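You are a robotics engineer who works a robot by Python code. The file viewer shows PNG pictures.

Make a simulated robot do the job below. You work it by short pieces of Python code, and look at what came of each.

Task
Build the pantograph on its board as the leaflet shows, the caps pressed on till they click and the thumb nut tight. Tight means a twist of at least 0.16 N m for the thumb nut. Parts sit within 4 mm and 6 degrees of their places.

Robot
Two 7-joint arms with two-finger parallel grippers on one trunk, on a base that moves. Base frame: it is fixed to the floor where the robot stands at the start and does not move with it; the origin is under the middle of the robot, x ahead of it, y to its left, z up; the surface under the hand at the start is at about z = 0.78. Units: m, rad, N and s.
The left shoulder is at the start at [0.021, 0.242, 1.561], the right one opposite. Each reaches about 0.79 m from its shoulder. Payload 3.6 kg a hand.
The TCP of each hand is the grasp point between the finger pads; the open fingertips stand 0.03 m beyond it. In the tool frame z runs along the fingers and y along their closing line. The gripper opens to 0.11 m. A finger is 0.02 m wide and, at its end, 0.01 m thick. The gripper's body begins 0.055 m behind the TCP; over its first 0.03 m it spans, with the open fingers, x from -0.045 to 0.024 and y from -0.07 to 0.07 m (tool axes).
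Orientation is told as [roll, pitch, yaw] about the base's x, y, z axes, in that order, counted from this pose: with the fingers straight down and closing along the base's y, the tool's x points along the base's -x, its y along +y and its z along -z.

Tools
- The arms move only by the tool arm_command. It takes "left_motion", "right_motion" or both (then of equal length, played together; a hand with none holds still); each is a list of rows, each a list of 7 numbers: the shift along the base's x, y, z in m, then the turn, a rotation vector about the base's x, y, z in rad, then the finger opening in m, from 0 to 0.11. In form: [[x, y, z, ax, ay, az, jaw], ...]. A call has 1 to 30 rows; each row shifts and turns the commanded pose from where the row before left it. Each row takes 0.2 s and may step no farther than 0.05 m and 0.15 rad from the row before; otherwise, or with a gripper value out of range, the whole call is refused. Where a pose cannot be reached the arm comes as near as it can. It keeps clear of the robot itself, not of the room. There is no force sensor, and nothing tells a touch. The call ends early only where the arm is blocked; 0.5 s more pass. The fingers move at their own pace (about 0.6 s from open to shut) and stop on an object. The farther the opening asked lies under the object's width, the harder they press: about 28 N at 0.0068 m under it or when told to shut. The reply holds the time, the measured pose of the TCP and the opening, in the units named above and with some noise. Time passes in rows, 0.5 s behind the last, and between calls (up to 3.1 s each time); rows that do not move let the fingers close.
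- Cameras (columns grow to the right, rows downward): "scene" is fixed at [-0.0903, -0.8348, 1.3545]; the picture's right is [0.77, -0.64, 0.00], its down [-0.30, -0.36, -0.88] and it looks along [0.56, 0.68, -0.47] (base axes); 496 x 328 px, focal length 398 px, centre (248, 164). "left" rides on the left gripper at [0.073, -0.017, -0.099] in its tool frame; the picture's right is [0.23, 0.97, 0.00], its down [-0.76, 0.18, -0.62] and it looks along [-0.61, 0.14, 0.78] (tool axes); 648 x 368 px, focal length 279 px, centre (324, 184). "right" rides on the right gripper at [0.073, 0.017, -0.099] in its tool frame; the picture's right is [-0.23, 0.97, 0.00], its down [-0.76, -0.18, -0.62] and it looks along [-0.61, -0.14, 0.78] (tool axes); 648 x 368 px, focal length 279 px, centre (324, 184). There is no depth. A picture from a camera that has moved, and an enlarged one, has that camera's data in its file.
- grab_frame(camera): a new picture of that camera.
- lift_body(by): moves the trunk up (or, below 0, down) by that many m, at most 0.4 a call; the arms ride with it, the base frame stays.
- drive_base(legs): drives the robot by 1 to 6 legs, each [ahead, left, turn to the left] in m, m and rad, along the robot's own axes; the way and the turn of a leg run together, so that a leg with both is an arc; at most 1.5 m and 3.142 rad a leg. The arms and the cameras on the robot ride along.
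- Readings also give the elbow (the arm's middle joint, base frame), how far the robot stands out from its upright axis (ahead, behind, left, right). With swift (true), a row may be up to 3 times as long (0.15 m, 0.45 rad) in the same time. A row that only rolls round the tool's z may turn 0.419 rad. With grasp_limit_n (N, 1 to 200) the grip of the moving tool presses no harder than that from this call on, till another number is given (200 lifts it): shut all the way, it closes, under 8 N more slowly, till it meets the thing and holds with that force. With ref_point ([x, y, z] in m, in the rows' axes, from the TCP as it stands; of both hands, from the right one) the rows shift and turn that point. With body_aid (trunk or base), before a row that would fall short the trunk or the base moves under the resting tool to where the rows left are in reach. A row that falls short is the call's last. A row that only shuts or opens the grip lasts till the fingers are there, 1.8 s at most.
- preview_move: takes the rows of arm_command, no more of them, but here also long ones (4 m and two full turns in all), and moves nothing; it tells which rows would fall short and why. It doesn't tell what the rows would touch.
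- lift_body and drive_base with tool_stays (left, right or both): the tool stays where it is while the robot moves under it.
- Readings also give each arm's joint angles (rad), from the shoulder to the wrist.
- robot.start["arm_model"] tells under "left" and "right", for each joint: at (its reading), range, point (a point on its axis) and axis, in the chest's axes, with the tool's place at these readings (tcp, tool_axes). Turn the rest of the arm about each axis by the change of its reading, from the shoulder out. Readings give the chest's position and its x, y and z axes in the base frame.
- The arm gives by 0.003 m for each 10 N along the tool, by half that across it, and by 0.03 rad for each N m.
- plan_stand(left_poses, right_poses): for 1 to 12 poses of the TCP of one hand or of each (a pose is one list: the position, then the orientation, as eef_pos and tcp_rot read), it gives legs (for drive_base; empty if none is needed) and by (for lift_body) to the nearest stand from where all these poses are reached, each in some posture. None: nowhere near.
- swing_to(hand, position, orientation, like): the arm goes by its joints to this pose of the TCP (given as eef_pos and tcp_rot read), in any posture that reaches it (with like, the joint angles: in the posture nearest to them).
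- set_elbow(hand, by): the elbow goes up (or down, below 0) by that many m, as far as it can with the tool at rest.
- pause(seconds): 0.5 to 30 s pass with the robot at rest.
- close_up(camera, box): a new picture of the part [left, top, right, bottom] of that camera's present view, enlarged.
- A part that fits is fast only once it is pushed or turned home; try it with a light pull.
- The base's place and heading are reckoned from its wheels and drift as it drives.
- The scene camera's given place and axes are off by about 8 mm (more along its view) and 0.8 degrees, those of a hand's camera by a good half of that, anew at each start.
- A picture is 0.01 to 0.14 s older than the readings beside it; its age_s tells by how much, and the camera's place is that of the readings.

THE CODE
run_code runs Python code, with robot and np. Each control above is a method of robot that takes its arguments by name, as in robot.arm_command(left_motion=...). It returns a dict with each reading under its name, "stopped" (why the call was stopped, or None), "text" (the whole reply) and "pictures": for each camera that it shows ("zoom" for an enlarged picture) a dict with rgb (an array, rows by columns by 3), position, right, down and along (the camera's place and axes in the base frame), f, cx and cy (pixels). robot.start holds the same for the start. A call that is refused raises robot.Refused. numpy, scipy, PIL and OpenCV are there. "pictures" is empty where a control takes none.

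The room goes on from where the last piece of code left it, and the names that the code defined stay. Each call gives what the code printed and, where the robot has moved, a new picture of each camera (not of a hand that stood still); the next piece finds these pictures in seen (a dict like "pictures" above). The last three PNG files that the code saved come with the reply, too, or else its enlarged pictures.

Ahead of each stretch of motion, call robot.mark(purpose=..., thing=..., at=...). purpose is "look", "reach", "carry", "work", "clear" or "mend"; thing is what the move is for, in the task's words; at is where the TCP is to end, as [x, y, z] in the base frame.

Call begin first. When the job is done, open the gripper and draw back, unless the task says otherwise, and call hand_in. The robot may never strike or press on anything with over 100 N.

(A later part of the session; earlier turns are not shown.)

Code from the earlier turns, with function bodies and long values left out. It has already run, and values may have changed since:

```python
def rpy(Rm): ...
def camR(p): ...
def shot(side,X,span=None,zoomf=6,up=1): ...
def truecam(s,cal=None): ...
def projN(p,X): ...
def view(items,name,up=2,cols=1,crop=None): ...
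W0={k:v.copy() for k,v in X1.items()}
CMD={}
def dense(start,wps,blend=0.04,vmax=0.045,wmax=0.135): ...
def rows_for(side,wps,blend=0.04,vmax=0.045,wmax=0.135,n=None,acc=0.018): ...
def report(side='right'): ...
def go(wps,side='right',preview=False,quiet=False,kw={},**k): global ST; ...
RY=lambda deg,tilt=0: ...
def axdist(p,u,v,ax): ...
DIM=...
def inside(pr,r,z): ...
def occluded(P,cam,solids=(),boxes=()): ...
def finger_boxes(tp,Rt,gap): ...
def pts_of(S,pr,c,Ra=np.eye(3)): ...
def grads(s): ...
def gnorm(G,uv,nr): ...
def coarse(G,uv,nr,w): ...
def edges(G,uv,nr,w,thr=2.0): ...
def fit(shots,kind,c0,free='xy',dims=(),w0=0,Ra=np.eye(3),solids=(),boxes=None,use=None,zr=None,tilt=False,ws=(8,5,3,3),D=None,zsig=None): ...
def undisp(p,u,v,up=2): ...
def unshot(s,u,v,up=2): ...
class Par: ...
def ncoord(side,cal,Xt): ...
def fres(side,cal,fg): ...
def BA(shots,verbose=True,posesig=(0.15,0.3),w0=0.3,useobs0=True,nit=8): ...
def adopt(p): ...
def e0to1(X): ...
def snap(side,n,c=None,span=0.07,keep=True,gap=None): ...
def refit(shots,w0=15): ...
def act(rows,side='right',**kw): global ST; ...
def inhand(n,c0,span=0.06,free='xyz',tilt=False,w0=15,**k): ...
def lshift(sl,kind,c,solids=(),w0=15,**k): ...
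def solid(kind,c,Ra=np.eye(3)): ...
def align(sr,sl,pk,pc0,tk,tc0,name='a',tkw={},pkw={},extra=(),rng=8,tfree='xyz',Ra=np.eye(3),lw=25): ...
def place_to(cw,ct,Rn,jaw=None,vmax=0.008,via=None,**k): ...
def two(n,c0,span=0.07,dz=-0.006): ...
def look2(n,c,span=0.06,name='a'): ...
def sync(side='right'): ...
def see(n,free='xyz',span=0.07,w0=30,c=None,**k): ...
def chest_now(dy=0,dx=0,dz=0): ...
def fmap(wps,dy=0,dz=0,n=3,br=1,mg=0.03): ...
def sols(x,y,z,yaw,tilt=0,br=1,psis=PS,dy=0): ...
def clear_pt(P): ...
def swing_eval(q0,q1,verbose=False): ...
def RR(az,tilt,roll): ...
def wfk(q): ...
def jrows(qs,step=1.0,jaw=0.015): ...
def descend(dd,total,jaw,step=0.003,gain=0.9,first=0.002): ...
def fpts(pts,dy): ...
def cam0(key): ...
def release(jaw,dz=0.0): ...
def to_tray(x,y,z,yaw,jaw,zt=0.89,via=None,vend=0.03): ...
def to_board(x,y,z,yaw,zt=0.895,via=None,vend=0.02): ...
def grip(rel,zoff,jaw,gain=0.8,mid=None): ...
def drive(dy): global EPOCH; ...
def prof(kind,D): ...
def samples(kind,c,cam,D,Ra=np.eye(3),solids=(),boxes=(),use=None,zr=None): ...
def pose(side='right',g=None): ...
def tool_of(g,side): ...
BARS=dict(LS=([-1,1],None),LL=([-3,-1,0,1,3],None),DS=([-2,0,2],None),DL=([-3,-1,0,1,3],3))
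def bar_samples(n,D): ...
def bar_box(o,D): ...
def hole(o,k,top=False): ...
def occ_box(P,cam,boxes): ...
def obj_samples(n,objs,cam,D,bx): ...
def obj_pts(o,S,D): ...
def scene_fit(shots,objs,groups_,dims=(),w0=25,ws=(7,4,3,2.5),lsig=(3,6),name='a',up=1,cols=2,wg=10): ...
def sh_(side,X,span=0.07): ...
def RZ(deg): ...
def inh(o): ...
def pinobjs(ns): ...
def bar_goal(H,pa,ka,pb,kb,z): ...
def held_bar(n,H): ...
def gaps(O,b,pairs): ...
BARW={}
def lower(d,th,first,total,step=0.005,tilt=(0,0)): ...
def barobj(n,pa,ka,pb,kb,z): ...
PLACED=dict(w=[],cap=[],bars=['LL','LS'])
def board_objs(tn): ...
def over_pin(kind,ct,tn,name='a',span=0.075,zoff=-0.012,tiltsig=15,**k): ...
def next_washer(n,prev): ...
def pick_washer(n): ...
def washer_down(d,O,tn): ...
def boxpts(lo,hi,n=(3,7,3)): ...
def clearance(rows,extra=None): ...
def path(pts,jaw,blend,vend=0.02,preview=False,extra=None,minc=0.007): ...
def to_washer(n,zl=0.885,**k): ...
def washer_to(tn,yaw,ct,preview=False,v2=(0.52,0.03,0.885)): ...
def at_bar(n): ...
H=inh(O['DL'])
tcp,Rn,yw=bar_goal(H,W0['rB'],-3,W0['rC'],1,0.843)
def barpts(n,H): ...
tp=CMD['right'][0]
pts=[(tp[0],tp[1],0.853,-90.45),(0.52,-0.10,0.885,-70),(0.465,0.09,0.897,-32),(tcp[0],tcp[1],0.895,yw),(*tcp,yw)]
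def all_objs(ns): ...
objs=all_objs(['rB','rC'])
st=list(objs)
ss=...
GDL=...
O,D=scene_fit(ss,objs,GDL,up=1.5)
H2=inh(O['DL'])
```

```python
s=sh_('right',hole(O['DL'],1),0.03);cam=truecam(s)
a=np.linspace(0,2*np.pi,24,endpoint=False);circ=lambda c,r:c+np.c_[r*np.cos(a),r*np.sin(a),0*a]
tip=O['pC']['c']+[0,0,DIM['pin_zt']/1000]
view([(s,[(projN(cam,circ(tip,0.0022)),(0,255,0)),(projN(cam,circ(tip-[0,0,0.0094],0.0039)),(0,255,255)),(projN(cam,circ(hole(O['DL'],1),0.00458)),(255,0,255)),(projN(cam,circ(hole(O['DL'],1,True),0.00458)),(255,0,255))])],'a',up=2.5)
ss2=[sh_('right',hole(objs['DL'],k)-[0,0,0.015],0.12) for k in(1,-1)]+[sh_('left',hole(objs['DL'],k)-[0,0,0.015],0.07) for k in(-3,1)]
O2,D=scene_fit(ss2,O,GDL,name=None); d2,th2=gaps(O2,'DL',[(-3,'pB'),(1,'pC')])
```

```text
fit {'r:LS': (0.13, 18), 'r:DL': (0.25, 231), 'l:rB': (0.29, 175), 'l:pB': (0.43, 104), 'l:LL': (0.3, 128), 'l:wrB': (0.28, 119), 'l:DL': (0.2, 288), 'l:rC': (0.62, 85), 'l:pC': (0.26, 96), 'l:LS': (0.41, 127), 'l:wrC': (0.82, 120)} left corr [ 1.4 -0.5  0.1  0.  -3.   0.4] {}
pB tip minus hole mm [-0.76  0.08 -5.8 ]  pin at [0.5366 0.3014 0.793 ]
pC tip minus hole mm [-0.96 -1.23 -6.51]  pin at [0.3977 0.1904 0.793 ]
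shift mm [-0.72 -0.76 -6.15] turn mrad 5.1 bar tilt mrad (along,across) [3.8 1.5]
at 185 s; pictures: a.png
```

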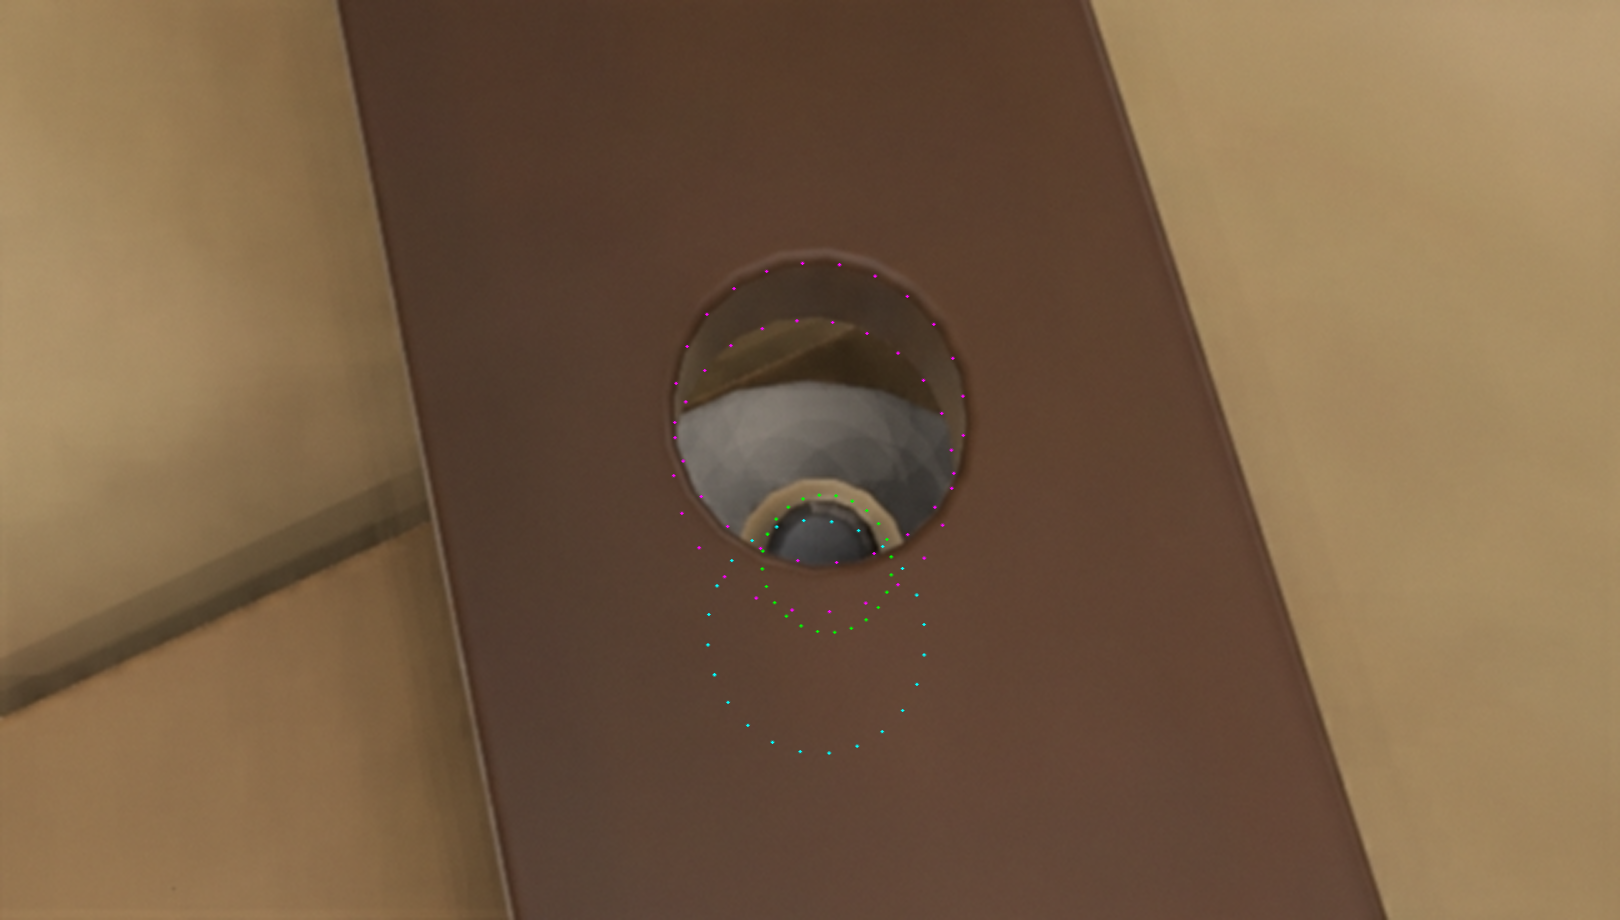

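```python
lower(d2,th2,0.004,0.0216)
objs=dict(O2);objs['DL']=held_bar('DL',H2)
ss=[sh_('right',hole(objs['DL'],k),0.09) for k in(1,-1)]+[sh_('left',hole(objs['DL'],k),0.07) for k in(-3,1)]
O,D=scene_fit(ss,objs,GDL,up=1.5); d,th=gaps(O,'DL',[(-3,'pB'),(1,'pC')]);H3=inh(O['DL'])
```

```text
t 186.7 gap 0.0243 q [-0.712, 2.309, 0.218, 1.995, 1.958, -0.799, 1.684] el [0.5098, 0.0482, 1.2571]
right at [0.4319 0.2175 0.8487] rpy [-0.31  0.14 38.7 ] err mm [ 0.53 -0.18  0.41] err mrad [-5.8 -1.5 -1.8]
asked 21.6 sank 20.5
fit {'r:pC': (0.53, 73), 'r:LS': (0.1, 29), 'r:DL': (0.33, 173), 'l:rB': (0.26, 175), 'l:pB': (0.61, 89), 'l:LL': (0.27, 116), 'l:wrB': (0.34, 41), 'l:DL': (0.21, 303), 'l:rC': (0.4, 118), 'l:pC': (0.44, 81), 'l:LS': (0.36, 122), 'l:wrC': (0.36, 43)} left corr [ 0.2 -1.1  1.  -0.5 -3.4  1.2] {}
pB tip minus hole mm [ 0.6   0.04 15.25]  pin at [0.5355 0.3009 0.7935]
pC tip minus hole mm [-0.69  0.11 15.26]  pin at [0.3968 0.1898 0.7935]
shift mm [-0.19  0.24 15.26] turn mrad -4.9 bar tilt mrad (along,across) [-0.2  0.8]
in hand [-0.01  0.15 27.  ] rot mrad [  -4.2    7.3 3136.7]
at 187 s; pictures: scene, right, a.png
```

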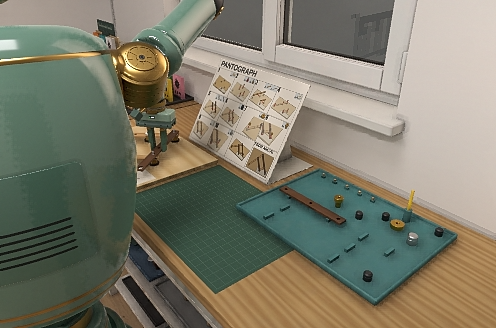

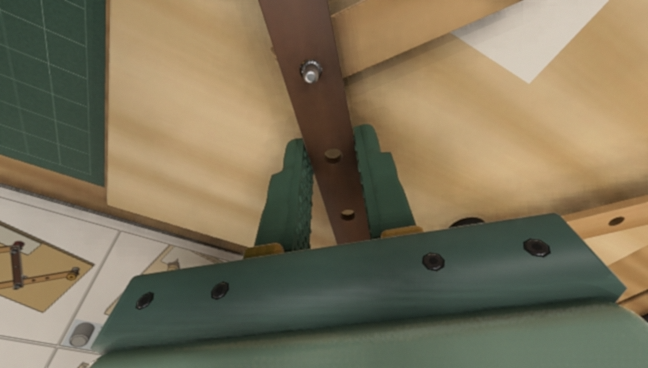

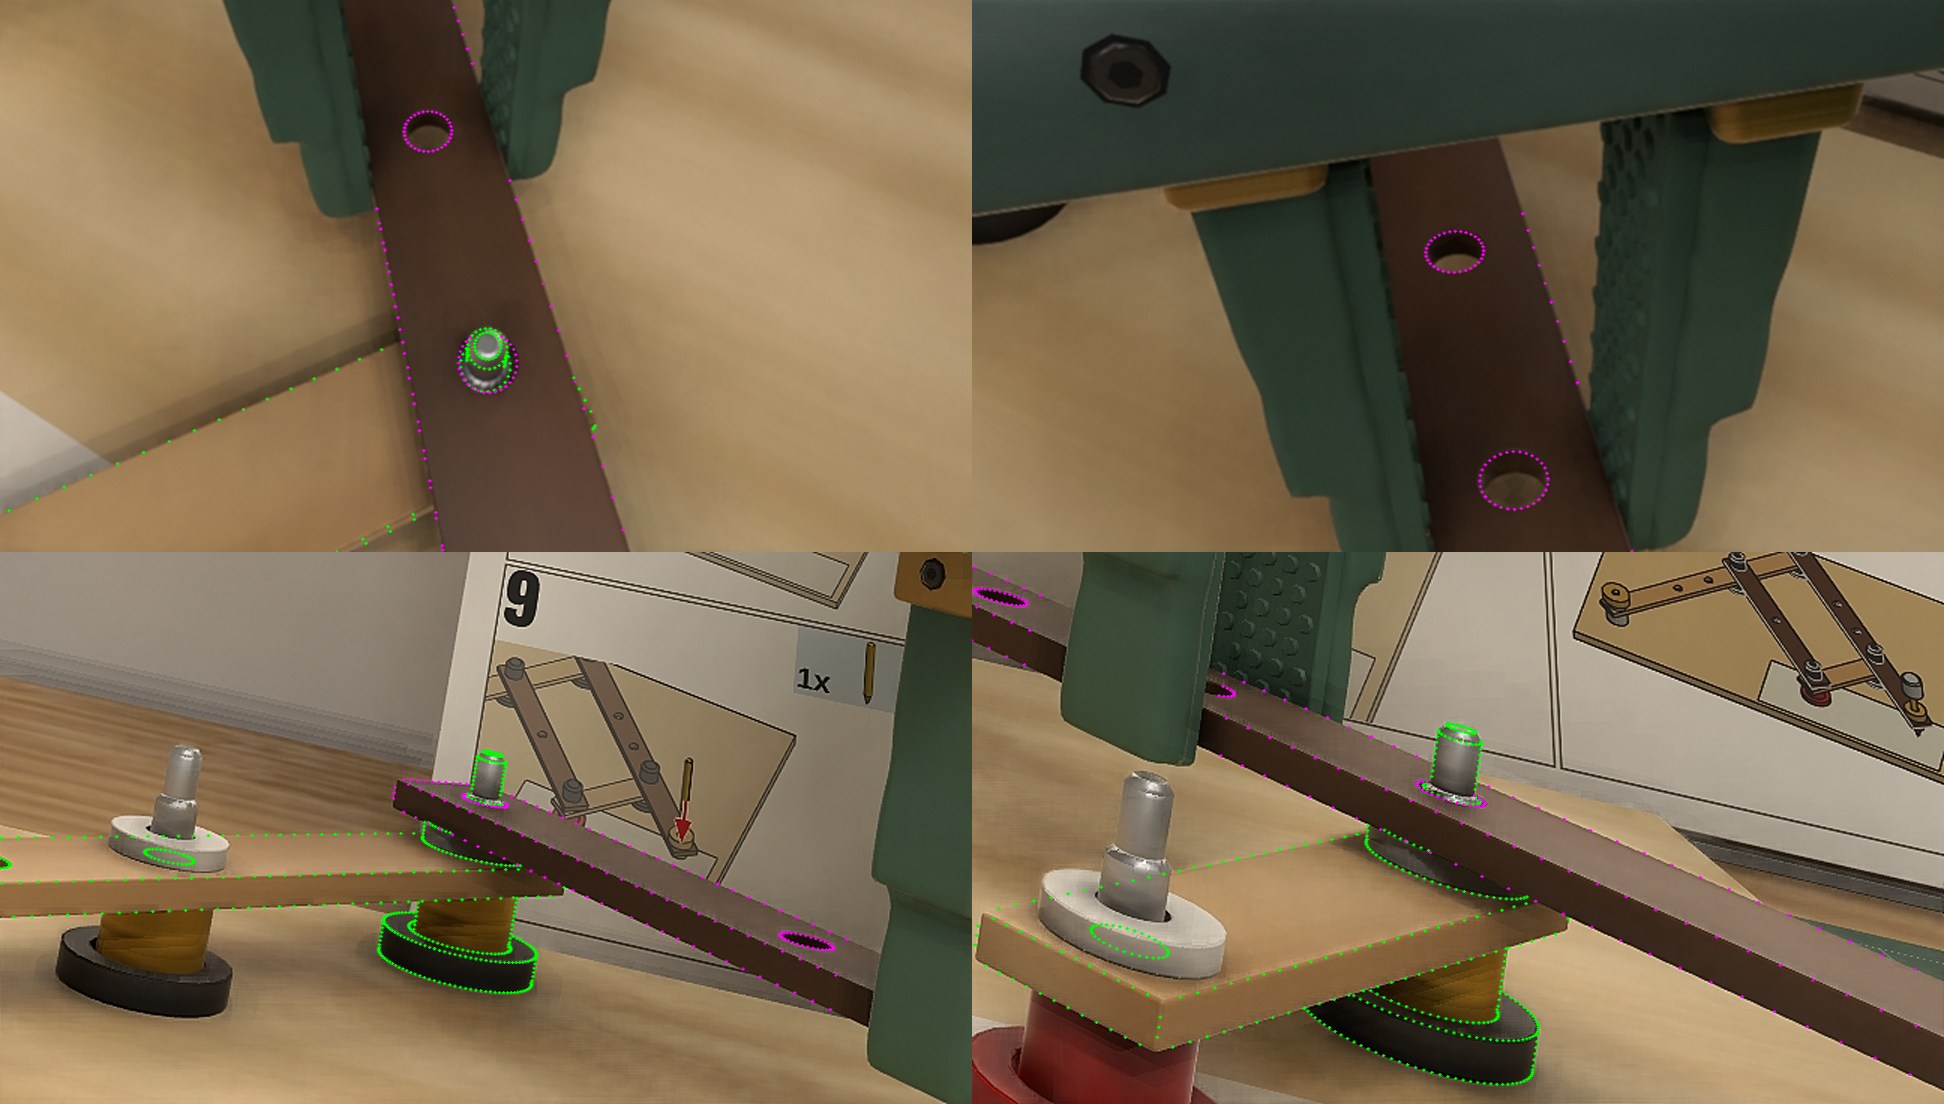

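```python
robot.mark(purpose='clear',thing='long dark bar',at=[0.432,0.2175,0.88])
release(0.038);PLACED['bars'].append('DL')
print(BARW['DS'])
c=BARW['DS']['c'];tp=CMD['right'][0];y0=np.degrees(rpy(CMD['right'][1])[2]);print(y0)
for ye in(89.56,-90.44):
    pts=[(tp[0],tp[1],0.882,y0),(0.48,0.0,0.888,y0+(ye-y0)*0.45),(c[0]-0.02,c[1]+0.07,0.875,y0+(ye-y0)*0.9),(c[0],c[1],0.862,ye),(c[0],c[1],0.836,ye)]
    print(ye,path(pts,0.038,[0.012,0.1,0.04,0.012],preview=True))
```

```text
t 187.4 gap 0.0385 q [-0.714, 2.309, 0.218, 1.997, 1.955, -0.798, 1.686] el [0.5098, 0.0482, 1.2571]
right at [0.4309 0.217  0.8484] rpy [-0.31  0.15 38.71] err mm [-0.43 -0.64  0.11] err mrad [-5.9 -1.4 -1.5]
{'bar': 'DS', 'c': array([ 0.5894, -0.2723,  0.7962]), 'Ra': array([[ 0.0077, -1.    ,  0.0021],
       [ 1.    ,  0.0077,  0.0024],
       [-0.0024,  0.0021,  1.    ]])}
38.801531509801364
16 rows, clearance {'leaflet': 0.052, 'sill': 0.135, 'pencil': 0.16, 'left': 0.175}
89.56 every row is in reach
21 rows, clearance {'leaflet': 0.051, 'sill': 0.135, 'pencil': 0.172, 'left': 0.175}
-90.44 every row is in reach
at 187 s; pictures: scene, right
```

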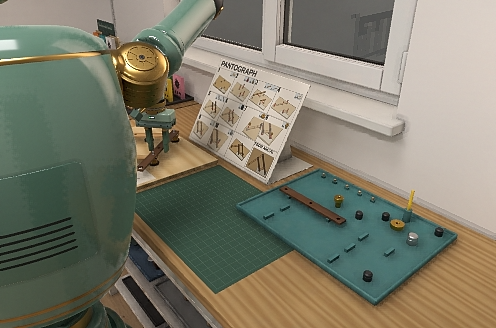

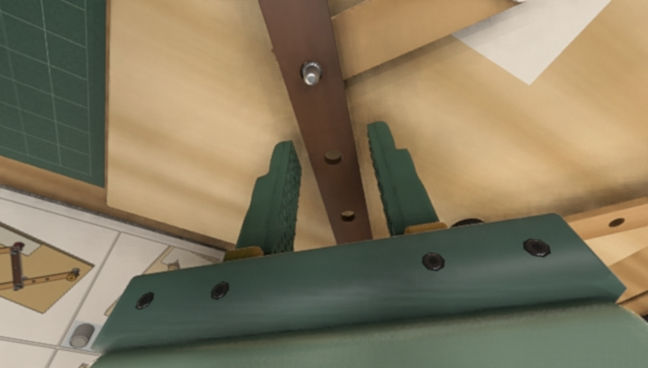

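```python
ye=89.56
robot.mark(purpose='reach',thing='short dark bar',at=[float(c[0]),float(c[1]),0.824])
pts=[(tp[0],tp[1],0.882,y0),(0.48,0.0,0.888,y0+(ye-y0)*0.45),(c[0]-0.02,c[1]+0.07,0.875,y0+(ye-y0)*0.9),(c[0],c[1],0.862,ye),(c[0],c[1],0.836,ye)]
path(pts,0.038,[0.012,0.1,0.04,0.012],minc=0.015)
O,ss=at_bar('DS')
O,D=scene_fit(ss,{'DS':{**O['DS'],'held':False}},[(['DS'],[2,2,2,3,3,10])],w0=0,name='a',up=1.5);print(O)
```

```text
16 rows, clearance {'leaflet': 0.052, 'sill': 0.135, 'pencil': 0.16, 'left': 0.175}
t 191.0 rows 16 gap 0.0385 q [1.093, 2.431, -2.129, 1.887, 2.14, -0.607, -0.963] el [0.4362, -0.3123, 1.2702] chest [0.0118, -0.0689, 1.1517]
right at [ 0.5912 -0.2743  0.837 ] rpy [-0.22  0.25 89.59] err mm [ 1.75 -1.93  0.98] err mrad [-4.4 -3.8  0.6]
fit {'r:DS': (0.49, 170)} left corr [0. 0. 0. 0. 0. 0.] {}
DS [ 0.5919 -0.2731  0.7971] 89.51 rel [  0.69   1.14 -39.86]
fit {'r:DS': (0.5, 170)} left corr [0. 0. 0. 0. 0. 0.] {}
{'DS': {'bar': 'DS', 'c': array([ 0.5919, -0.2732,  0.7972]), 'Ra': array([[ 0.0086, -1.    ,  0.002 ],
       [ 1.    ,  0.0086,  0.0035],
       [-0.0035,  0.002 ,  1.    ]]), 'held': False}}
at 191 s; pictures: scene, right, a.png
```

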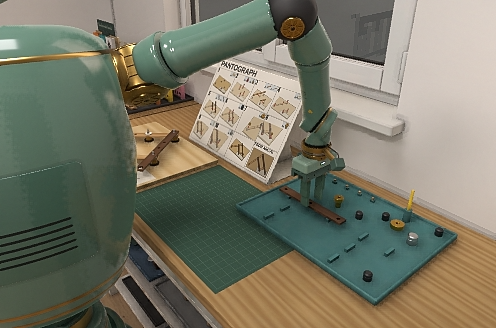

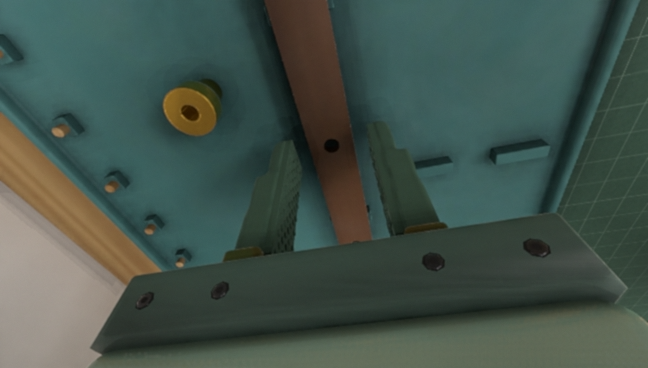

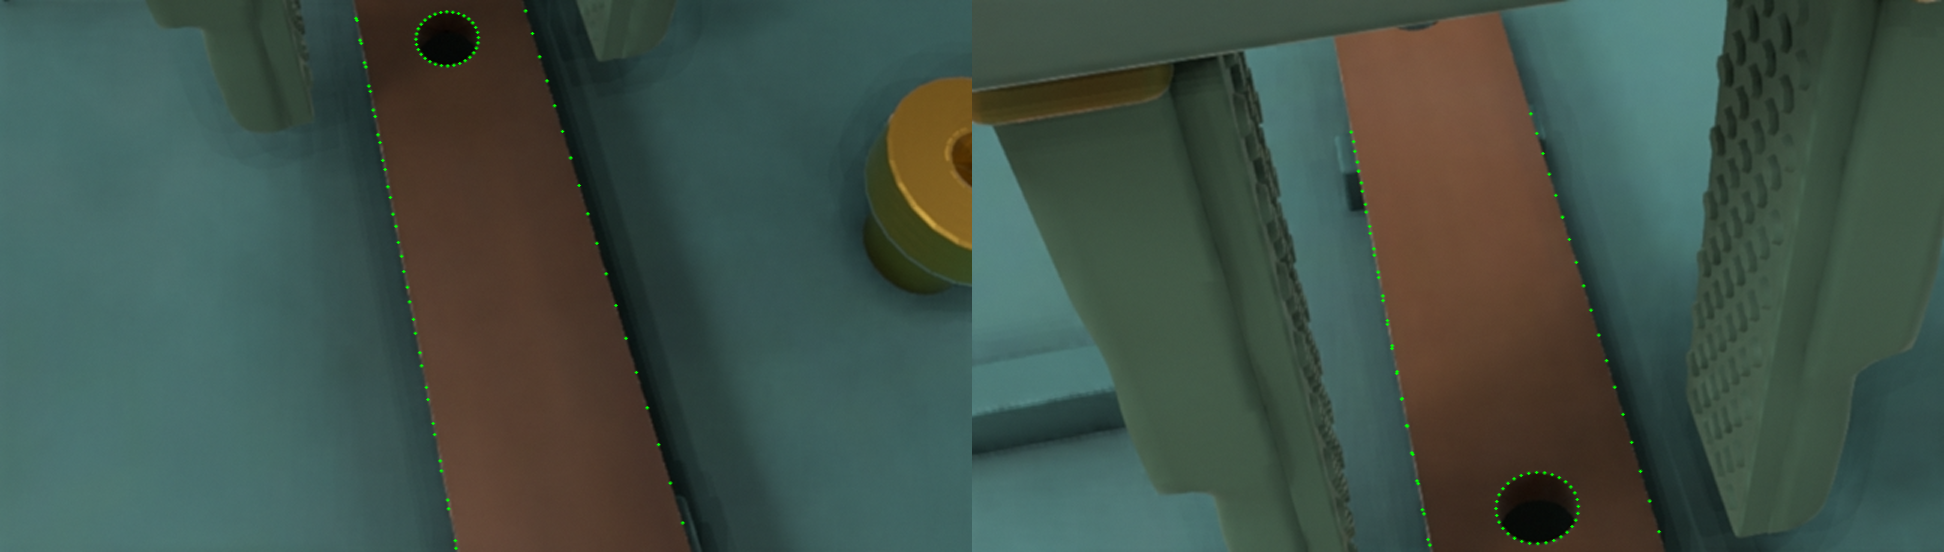

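```python
SB=[sh_('right',[0.651,-0.313,0.803],0.05)]
view([(SB[0],[])],'b',up=2)
rel=O['DS']['c']-pose()[0];print(rel)
act([[rel[0]*0.8,rel[1]*0.8,-0.007,0,0,0,0.038],[0,0,rel[2]+0.027+0.007,0,0,0,0.033],[0,0,0,0,0,0,0.018]])
BARW['DS']={**O['DS']};O,ss=at_bar('DS');H=inh(O['DS'])
```

```text
[ 0.0007  0.0011 -0.0398]
t 193.2 gap 0.0243 q [1.112, 2.393, -2.164, 1.866, 2.115, -0.576, -0.953] el [0.4476, -0.3109, 1.2624]
right at [ 0.5908 -0.2725  0.8229] rpy [-0.19  0.25 89.61] err mm [ 0.85 -1.   -0.36] err mrad [-4.4 -3.3  0.9]
fit {'r:DS': (0.47, 111)} left corr [0. 0. 0. 0. 0. 0.] {}
DS [ 0.5907 -0.2725  0.7968] 89.51 rel [ -0.11  -0.06 -26.07]
in hand [-0.05  0.19 26.07] rot mrad [-5.3 -0.4  1.8]
at 193 s; pictures: scene, right, b.png
```

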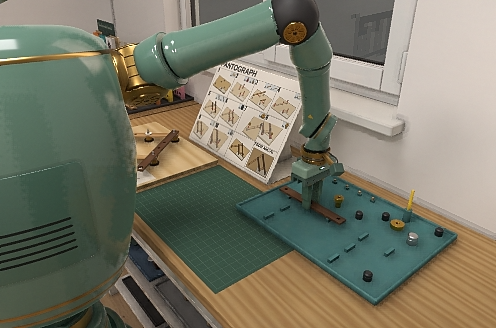

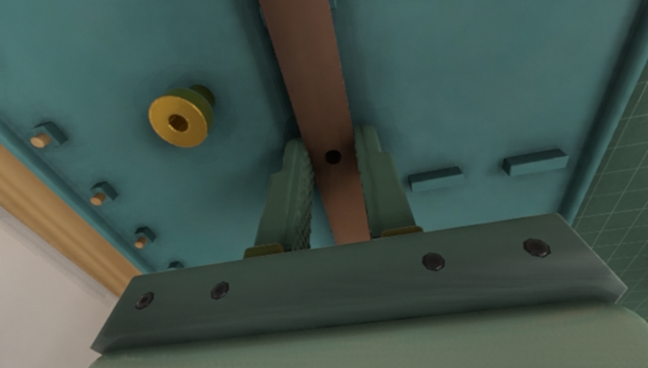

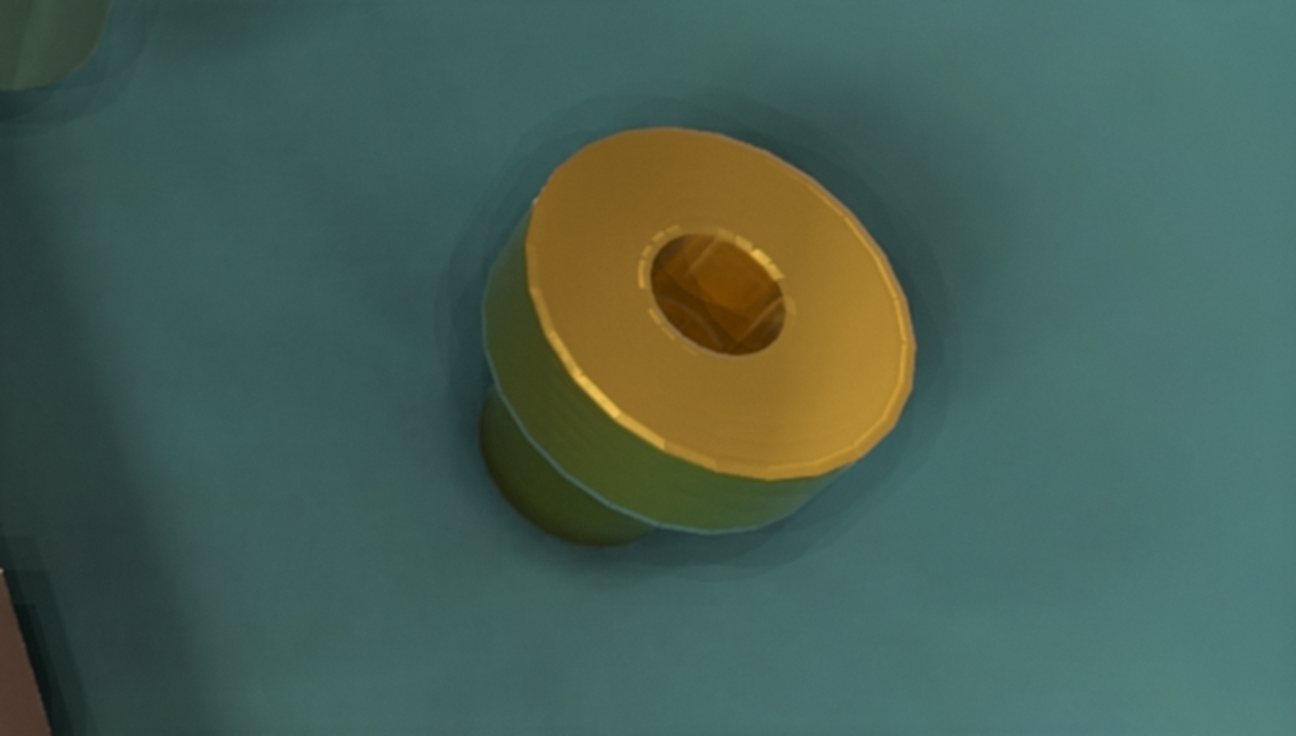

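```python
SB.append(sh_('right',[0.651,-0.313,0.803],0.05))
tcp,Rn,yw=bar_goal(H,W0['rA'],2,W0['rR'],-2,0.843);print(tcp,yw)
tp=CMD['right'][0]
pts=[(tp[0],tp[1],0.86,89.56),(0.53,-0.16,0.885,80),(0.43,0.12,0.9,52),(tcp[0],tcp[1],0.897,yw),(*tcp,yw)]
print(path(pts,0.018,[0.015,0.1,0.08,0.012],extra=barpts('DS',H),minc=0.015,preview=True))
```

```text
[0.3998 0.3038 0.8691] 38.795469821075486
18 rows, clearance {'leaflet': 0.035, 'sill': 0.135, 'pencil': 0.151, 'left': 0.122}
every row is in reach
at 193 s; pictures: scene, 870_zoom.png
```

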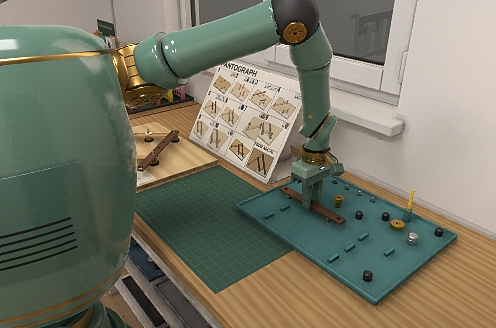

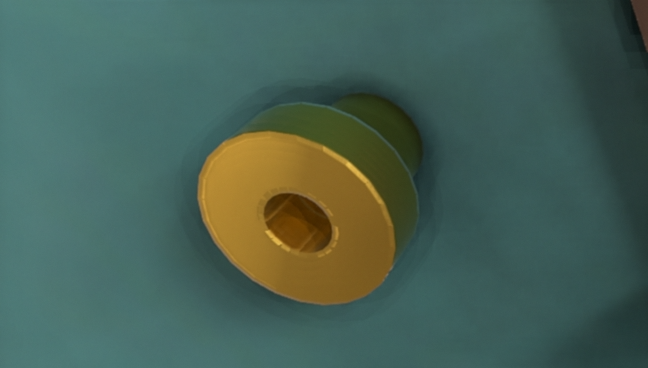

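```python
robot.mark(purpose='carry',thing='short dark bar',at=[float(tcp[0]),float(tcp[1]),0.847])
path(pts,0.018,[0.015,0.1,0.08,0.012],extra=barpts('DS',H),minc=0.015)
objs=all_objs(['rA','rR']);st=list(objs);objs['DS']=held_bar('DS',H);print(st)
ss=[sh_('right',hole(objs['DS'],k)-[0,0,0.015],0.1) for k in(-2,0)]+[sh_('left',hole(objs['DS'],k)-[0,0,0.015],0.07) for k in(2,-2)]
GDS=[(st,[3,3,2,0,0,6]),(['rA','pA','wrA'],[.5,.5,0,0,0,0])]+[([n],[.6,.6,.15,0,0,4 if 'bar' in objs[n] else 0]) for n in st if n[0]!='r']+[(['DS'],[2,2,2,8,10,8])]
O,D=scene_fit(ss,objs,GDS,up=1.5); d,th=gaps(O,'DS',[(2,'pA'),(-2,'pR')]);H2=inh(O['DS'])
```

```text
18 rows, clearance {'leaflet': 0.035, 'sill': 0.135, 'pencil': 0.151, 'left': 0.122}
t 197.7 rows 18 gap 0.0243 q [-0.888, 2.445, 0.496, 1.73, 2.203, -0.97, 1.641] el [0.4815, 0.1031, 1.2455] chest [0.0115, -0.0674, 1.1519]
right at [0.4008 0.3041 0.8685] rpy [-0.08  0.32 38.81] err mm [ 1.02  0.28 -0.56] err mrad [-4.6  3.5  0.2]
['rA', 'pA', 'LL', 'wrA', 'rR', 'pR', 'LS', 'wrR']
fit {'r:LL': (0.19, 131), 'r:LS': (0.28, 38), 'r:DS': (0.12, 154), 'l:rA': (0.34, 174), 'l:pA': (0.57, 102), 'l:LL': (0.22, 168), 'l:wrA': (0.35, 119), 'l:DS': (0.27, 242), 'l:rR': (0.55, 76), 'l:pR': (0.51, 107), 'l:LS': (0.49, 128), 'l:wrR': (0.79, 121)} left corr [ 0.8  0.7  0.5  1.  -2.6  5.3] {}
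pA tip minus hole mm [-1.89 -0.07 -3.93]  pin at [0.4681 0.3599 0.7938]
pR tip minus hole mm [-2.72  0.14 -3.96]  pin at [0.3296 0.2491 0.7939]
shift mm [-2.31  0.03 -3.94] turn mrad -3.9 bar tilt mrad (along,across) [-0.4 -0.8]
in hand [-0.71  0.14 27.29] rot mrad [-0.7 -5.2 -1.3]
at 198 s; pictures: scene, right, a.png
```

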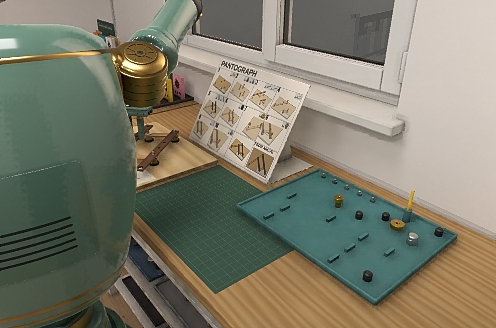

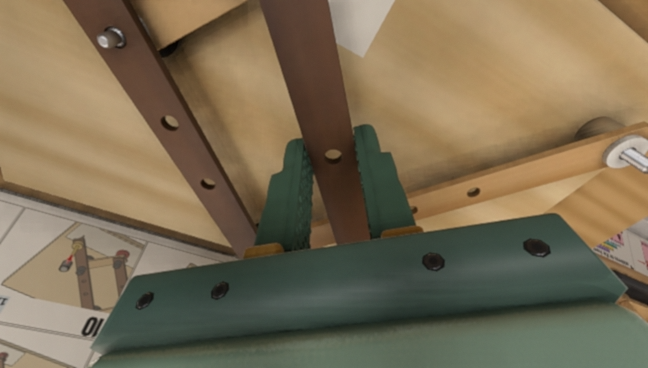

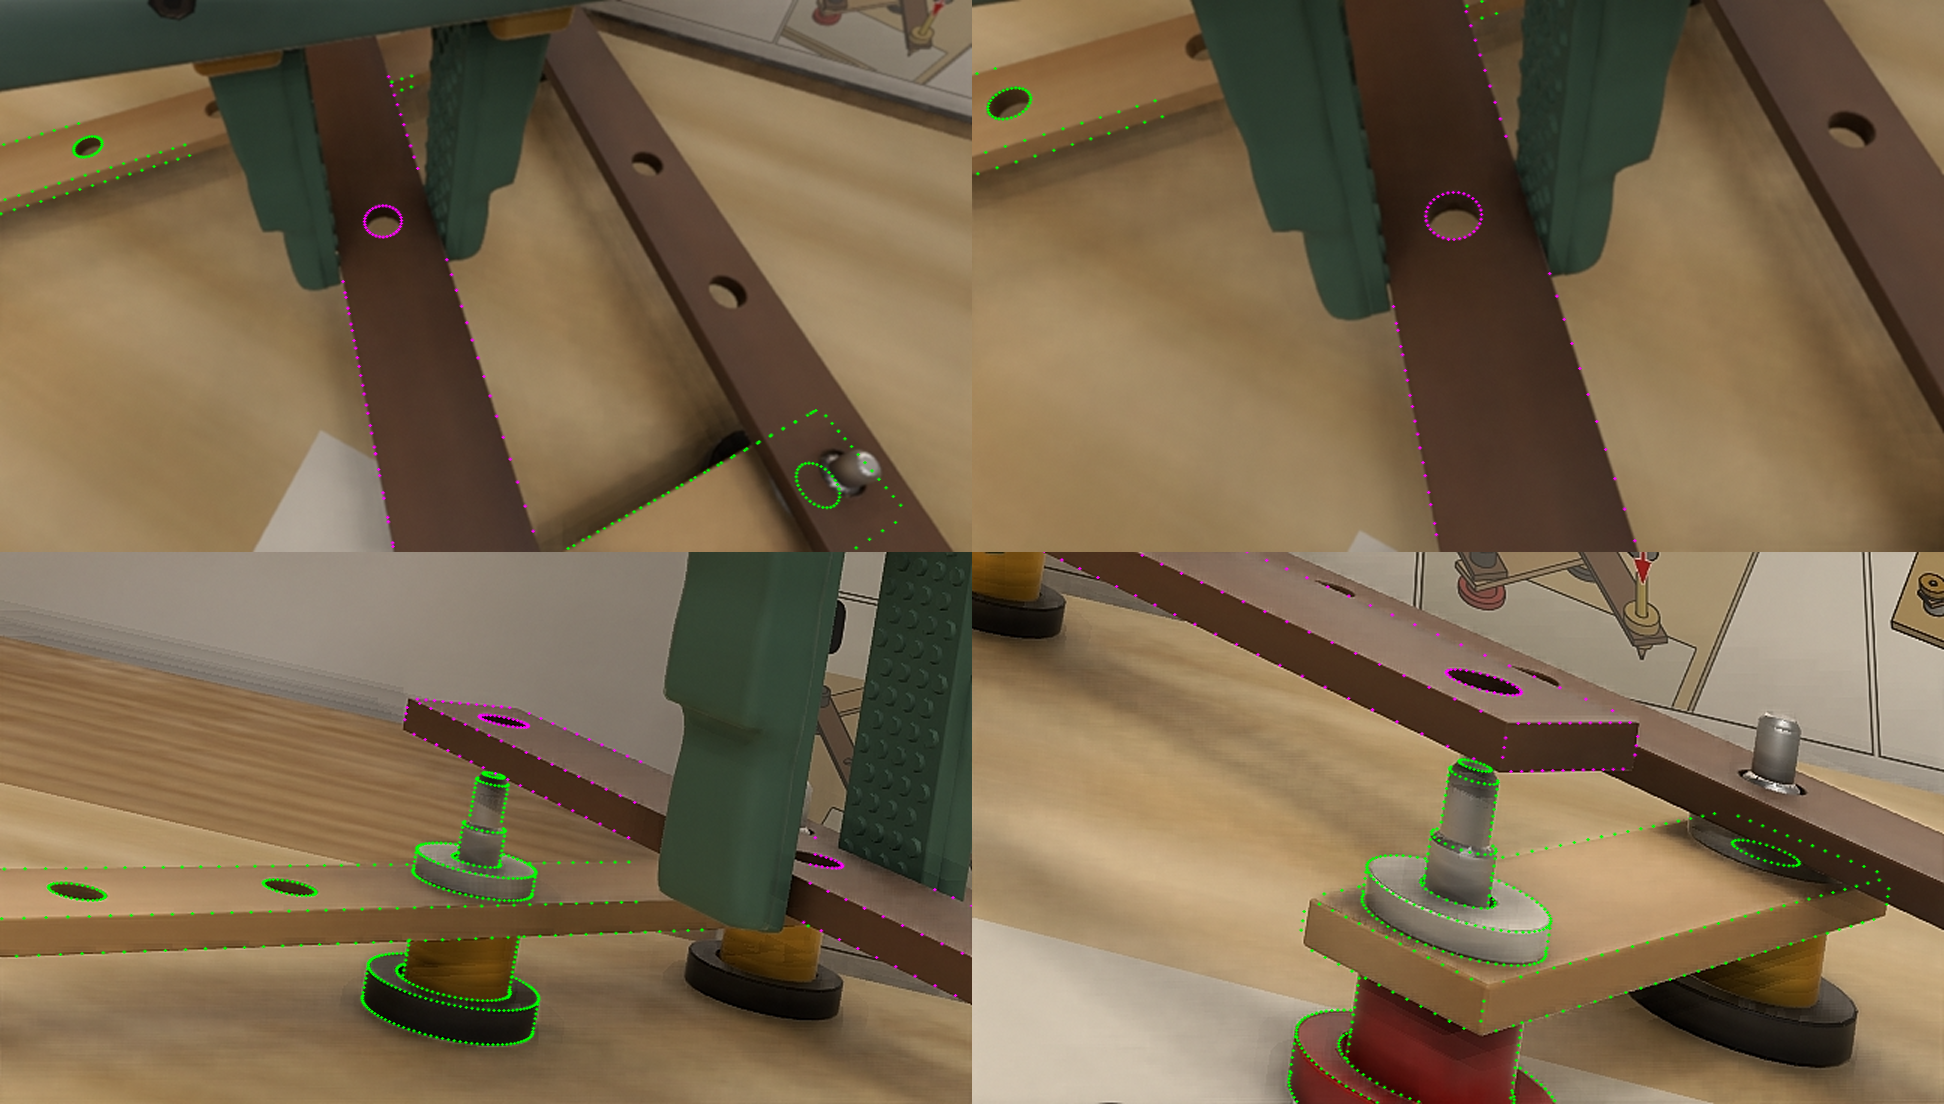

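```python
objs=all_objs(['rA','rR','rC','rB','pivtop']);st=list(objs);objs['DS']=held_bar('DS',H2);print(st)
ss=[sh_('right',hole(objs['DS'],0)-[0,0,0.015],0.09),sh_('right',np.r_[W0['rC'][:2],0.83],0.07),sh_('right',np.r_[W0['pivtop'][:2],0.82],0.08),sh_('right',hole(objs['DL'],-0.5),0.07)]+[sh_('left',hole(objs['DS'],k)-[0,0,0.015],0.07) for k in(2,-2)]
GDS=[(st,[3,3,2,0,0,6]),(['rA','pA','wrA'],[.3,.3,0,0,0,0])]+[([n],[.5,.5,.15,0,0,4 if 'bar' in objs[n] else 0]) for n in st if n[0]!='r']+[(['DS'],[2,2,2,8,10,8])]
O,D=scene_fit(ss,objs,GDS,up=1.2); d,th=gaps(O,'DS',[(2,'pA'),(-2,'pR')]);H2=inh(O['DS'])
for n in O: print(n,O[n]['c'],((O[n]['c']-objs[n]['c'])*1000).round(1))
```

```text
['rA', 'pA', 'LL', 'wrA', 'rR', 'pR', 'LS', 'wrR', 'rC', 'pC', 'wrC', 'DL', 'rB', 'pB', 'wrB', 'piv', 'wpivtop']
fit {'r:LL': (0.27, 140), 'r:DL': (0.57, 310), 'r:DS': (0.23, 69), 'r:LS': (0.18, 27), 'r:rC': (1.39, 35), 'r:pC': (0.75, 78), 'r:wrC': (0.55, 10), 'r:piv': (0.4, 74), 'r:wpivtop': (0.32, 109), 'l:rA': (0.36, 174), 'l:pA': (0.58, 100), 'l:LL': (0.23, 168), 'l:wrA': (0.35, 120), 'l:DL': (0.42, 112), 'l:rB': (0.3, 269), 'l:pB': (0.32, 22), 'l:DS': (0.3, 238), 'l:rR': (0.53, 107), 'l:pR': (0.57, 105), 'l:LS': (0.53, 101), 'l:wrR': (0.81, 118), 'l:rC': (0.55, 118), 'l:pC': (0.62, 83), 'l:wrC': (0.25, 35)} left corr [ 0.7  0.8  0.6  0.9 -2.3  6.2] {}
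pA tip minus hole mm [-1.72 -0.02 -3.96]  pin at [0.4682 0.36   0.7939]
pR tip minus hole mm [-2.51  0.08 -4.04]  pin at [0.3298 0.249  0.7939]
shift mm [-2.11  0.03 -4.  ] turn mrad -3.3 bar tilt mrad (along,across) [-0.6 -1.9]
in hand [-0.68  0.17 27.16] rot mrad [ 0.5 -5.  -2.1]
rA [0.4682 0.3605 0.794 ] [-0.8  1.2  0.5]
pA [0.4682 0.36   0.7939] [-0.9  0.7  0.4]
LL [0.4346 0.3885 0.8119] [-0.9  0.4  0.5]
wrA [0.4687 0.3604 0.8177] [-0.4  1.1  0.6]
rR [0.33   0.2494 0.794 ] [-0.5  1.1  0.5]
pR [0.3298 0.249  0.7939] [-0.7  0.7  0.4]
LS [0.3634 0.2198 0.8119] [-0.5  0.3  0.5]
wrR [0.3304 0.2487 0.8177] [-0.1  0.3  0.6]
rC [0.3969 0.1919 0.794 ] [-0.3  1.2  0.5]
pC [0.3969 0.1913 0.7939] [-0.4  0.7  0.4]
wrC [0.3972 0.1907 0.8176] [-0.1  0.1  0.5]
DL [0.4318 0.2187 0.8218] [-0.3  0.2  0.8]
rB [0.5353 0.303  0.794 ] [-0.6  1.6  0.5]
pB [0.5353 0.3029 0.794 ] [-0.6  1.4  0.5]
wrB [0.5353 0.303  0.8175] [-0.6  1.6  0.5]
piv [0.3337 0.4761 0.794 ] [-1.3  1.3  0.5]
wpivtop [0.3338 0.4767 0.8176] [-1.3  1.9  0.5]
DS [0.4011 0.3045 0.8413] [-0.   0.   0.1]
at 198 s; pictures: a.png
```

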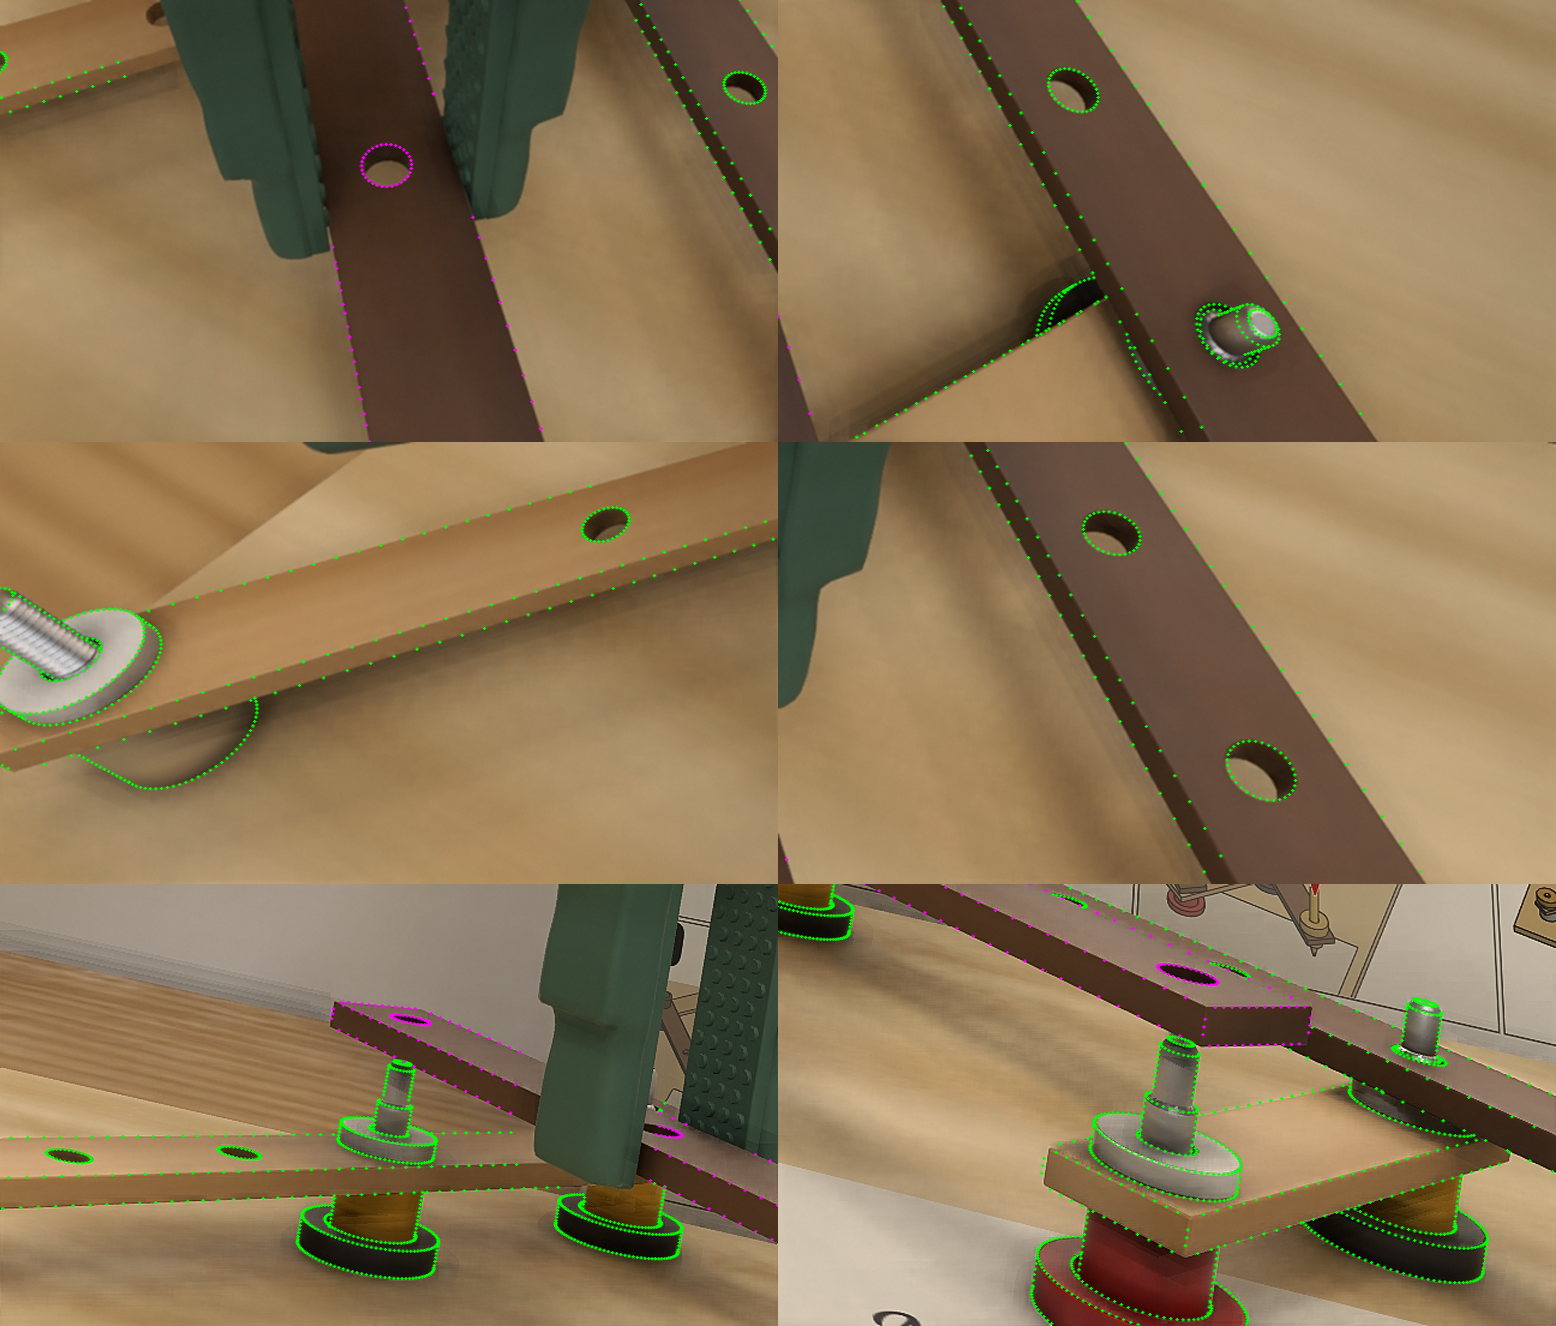

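```python
lower(d,th,0.0015,0.0196)
objs=dict(O);objs['DS']=held_bar('DS',H2)
ss=[sh_('right',hole(objs['DS'],0),0.09),sh_('right',np.r_[W0['rC'][:2],0.83],0.07)]+[sh_('left',hole(objs['DS'],k),0.07) for k in(2,-2)]
O,D=scene_fit(ss,objs,GDS,up=1.5); d,th=gaps(O,'DS',[(2,'pA'),(-2,'pR')]);H3=inh(O['DS'])
```

```text
t 198.9 gap 0.0243 q [-0.935, 2.454, 0.506, 1.721, 2.162, -0.939, 1.656] el [0.4776, 0.1044, 1.2303]
right at [0.3969 0.3035 0.8479] rpy [-0.22  0.47 38.79] err mm [-0.73 -0.34 -1.6 ] err mrad [-8.1  4.1  3.2]
asked 19.6 sank 20.5
fit {'r:LL': (0.18, 8), 'r:DL': (0.39, 185), 'r:DS': (0.1, 80), 'r:LS': (0.38, 34), 'r:rC': (0.51, 37), 'r:pC': (0.85, 79), 'r:wrC': (0.39, 12), 'l:rA': (0.3, 174), 'l:pA': (0.49, 90), 'l:LL': (0.17, 146), 'l:wrA': (0.12, 26), 'l:DS': (0.28, 239), 'l:rR': (0.46, 153), 'l:pR': (0.83, 91), 'l:LS': (0.36, 98), 'l:wrR': (0.19, 39), 'l:rC': (0.44, 116), 'l:pC': (0.52, 81), 'l:wrC': (0.23, 39), 'l:DL': (0.21, 136)} left corr [-0.2 -1.3 -0.1  0.1 -2.7  2.5] {}
pA tip minus hole mm [ 1.81 -0.02 15.29]  pin at [0.4678 0.3593 0.7926]
pR tip minus hole mm [ 0.85  0.   15.33]  pin at [0.3293 0.2483 0.7925]
shift mm [ 1.33 -0.01 15.31] turn mrad -3.5 bar tilt mrad (along,across) [ 0.7 -2.4]
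in hand [-0.68  0.15 27.2 ] rot mrad [-1.4 -9.  -2.4]
at 199 s; pictures: scene, right, a.png
```

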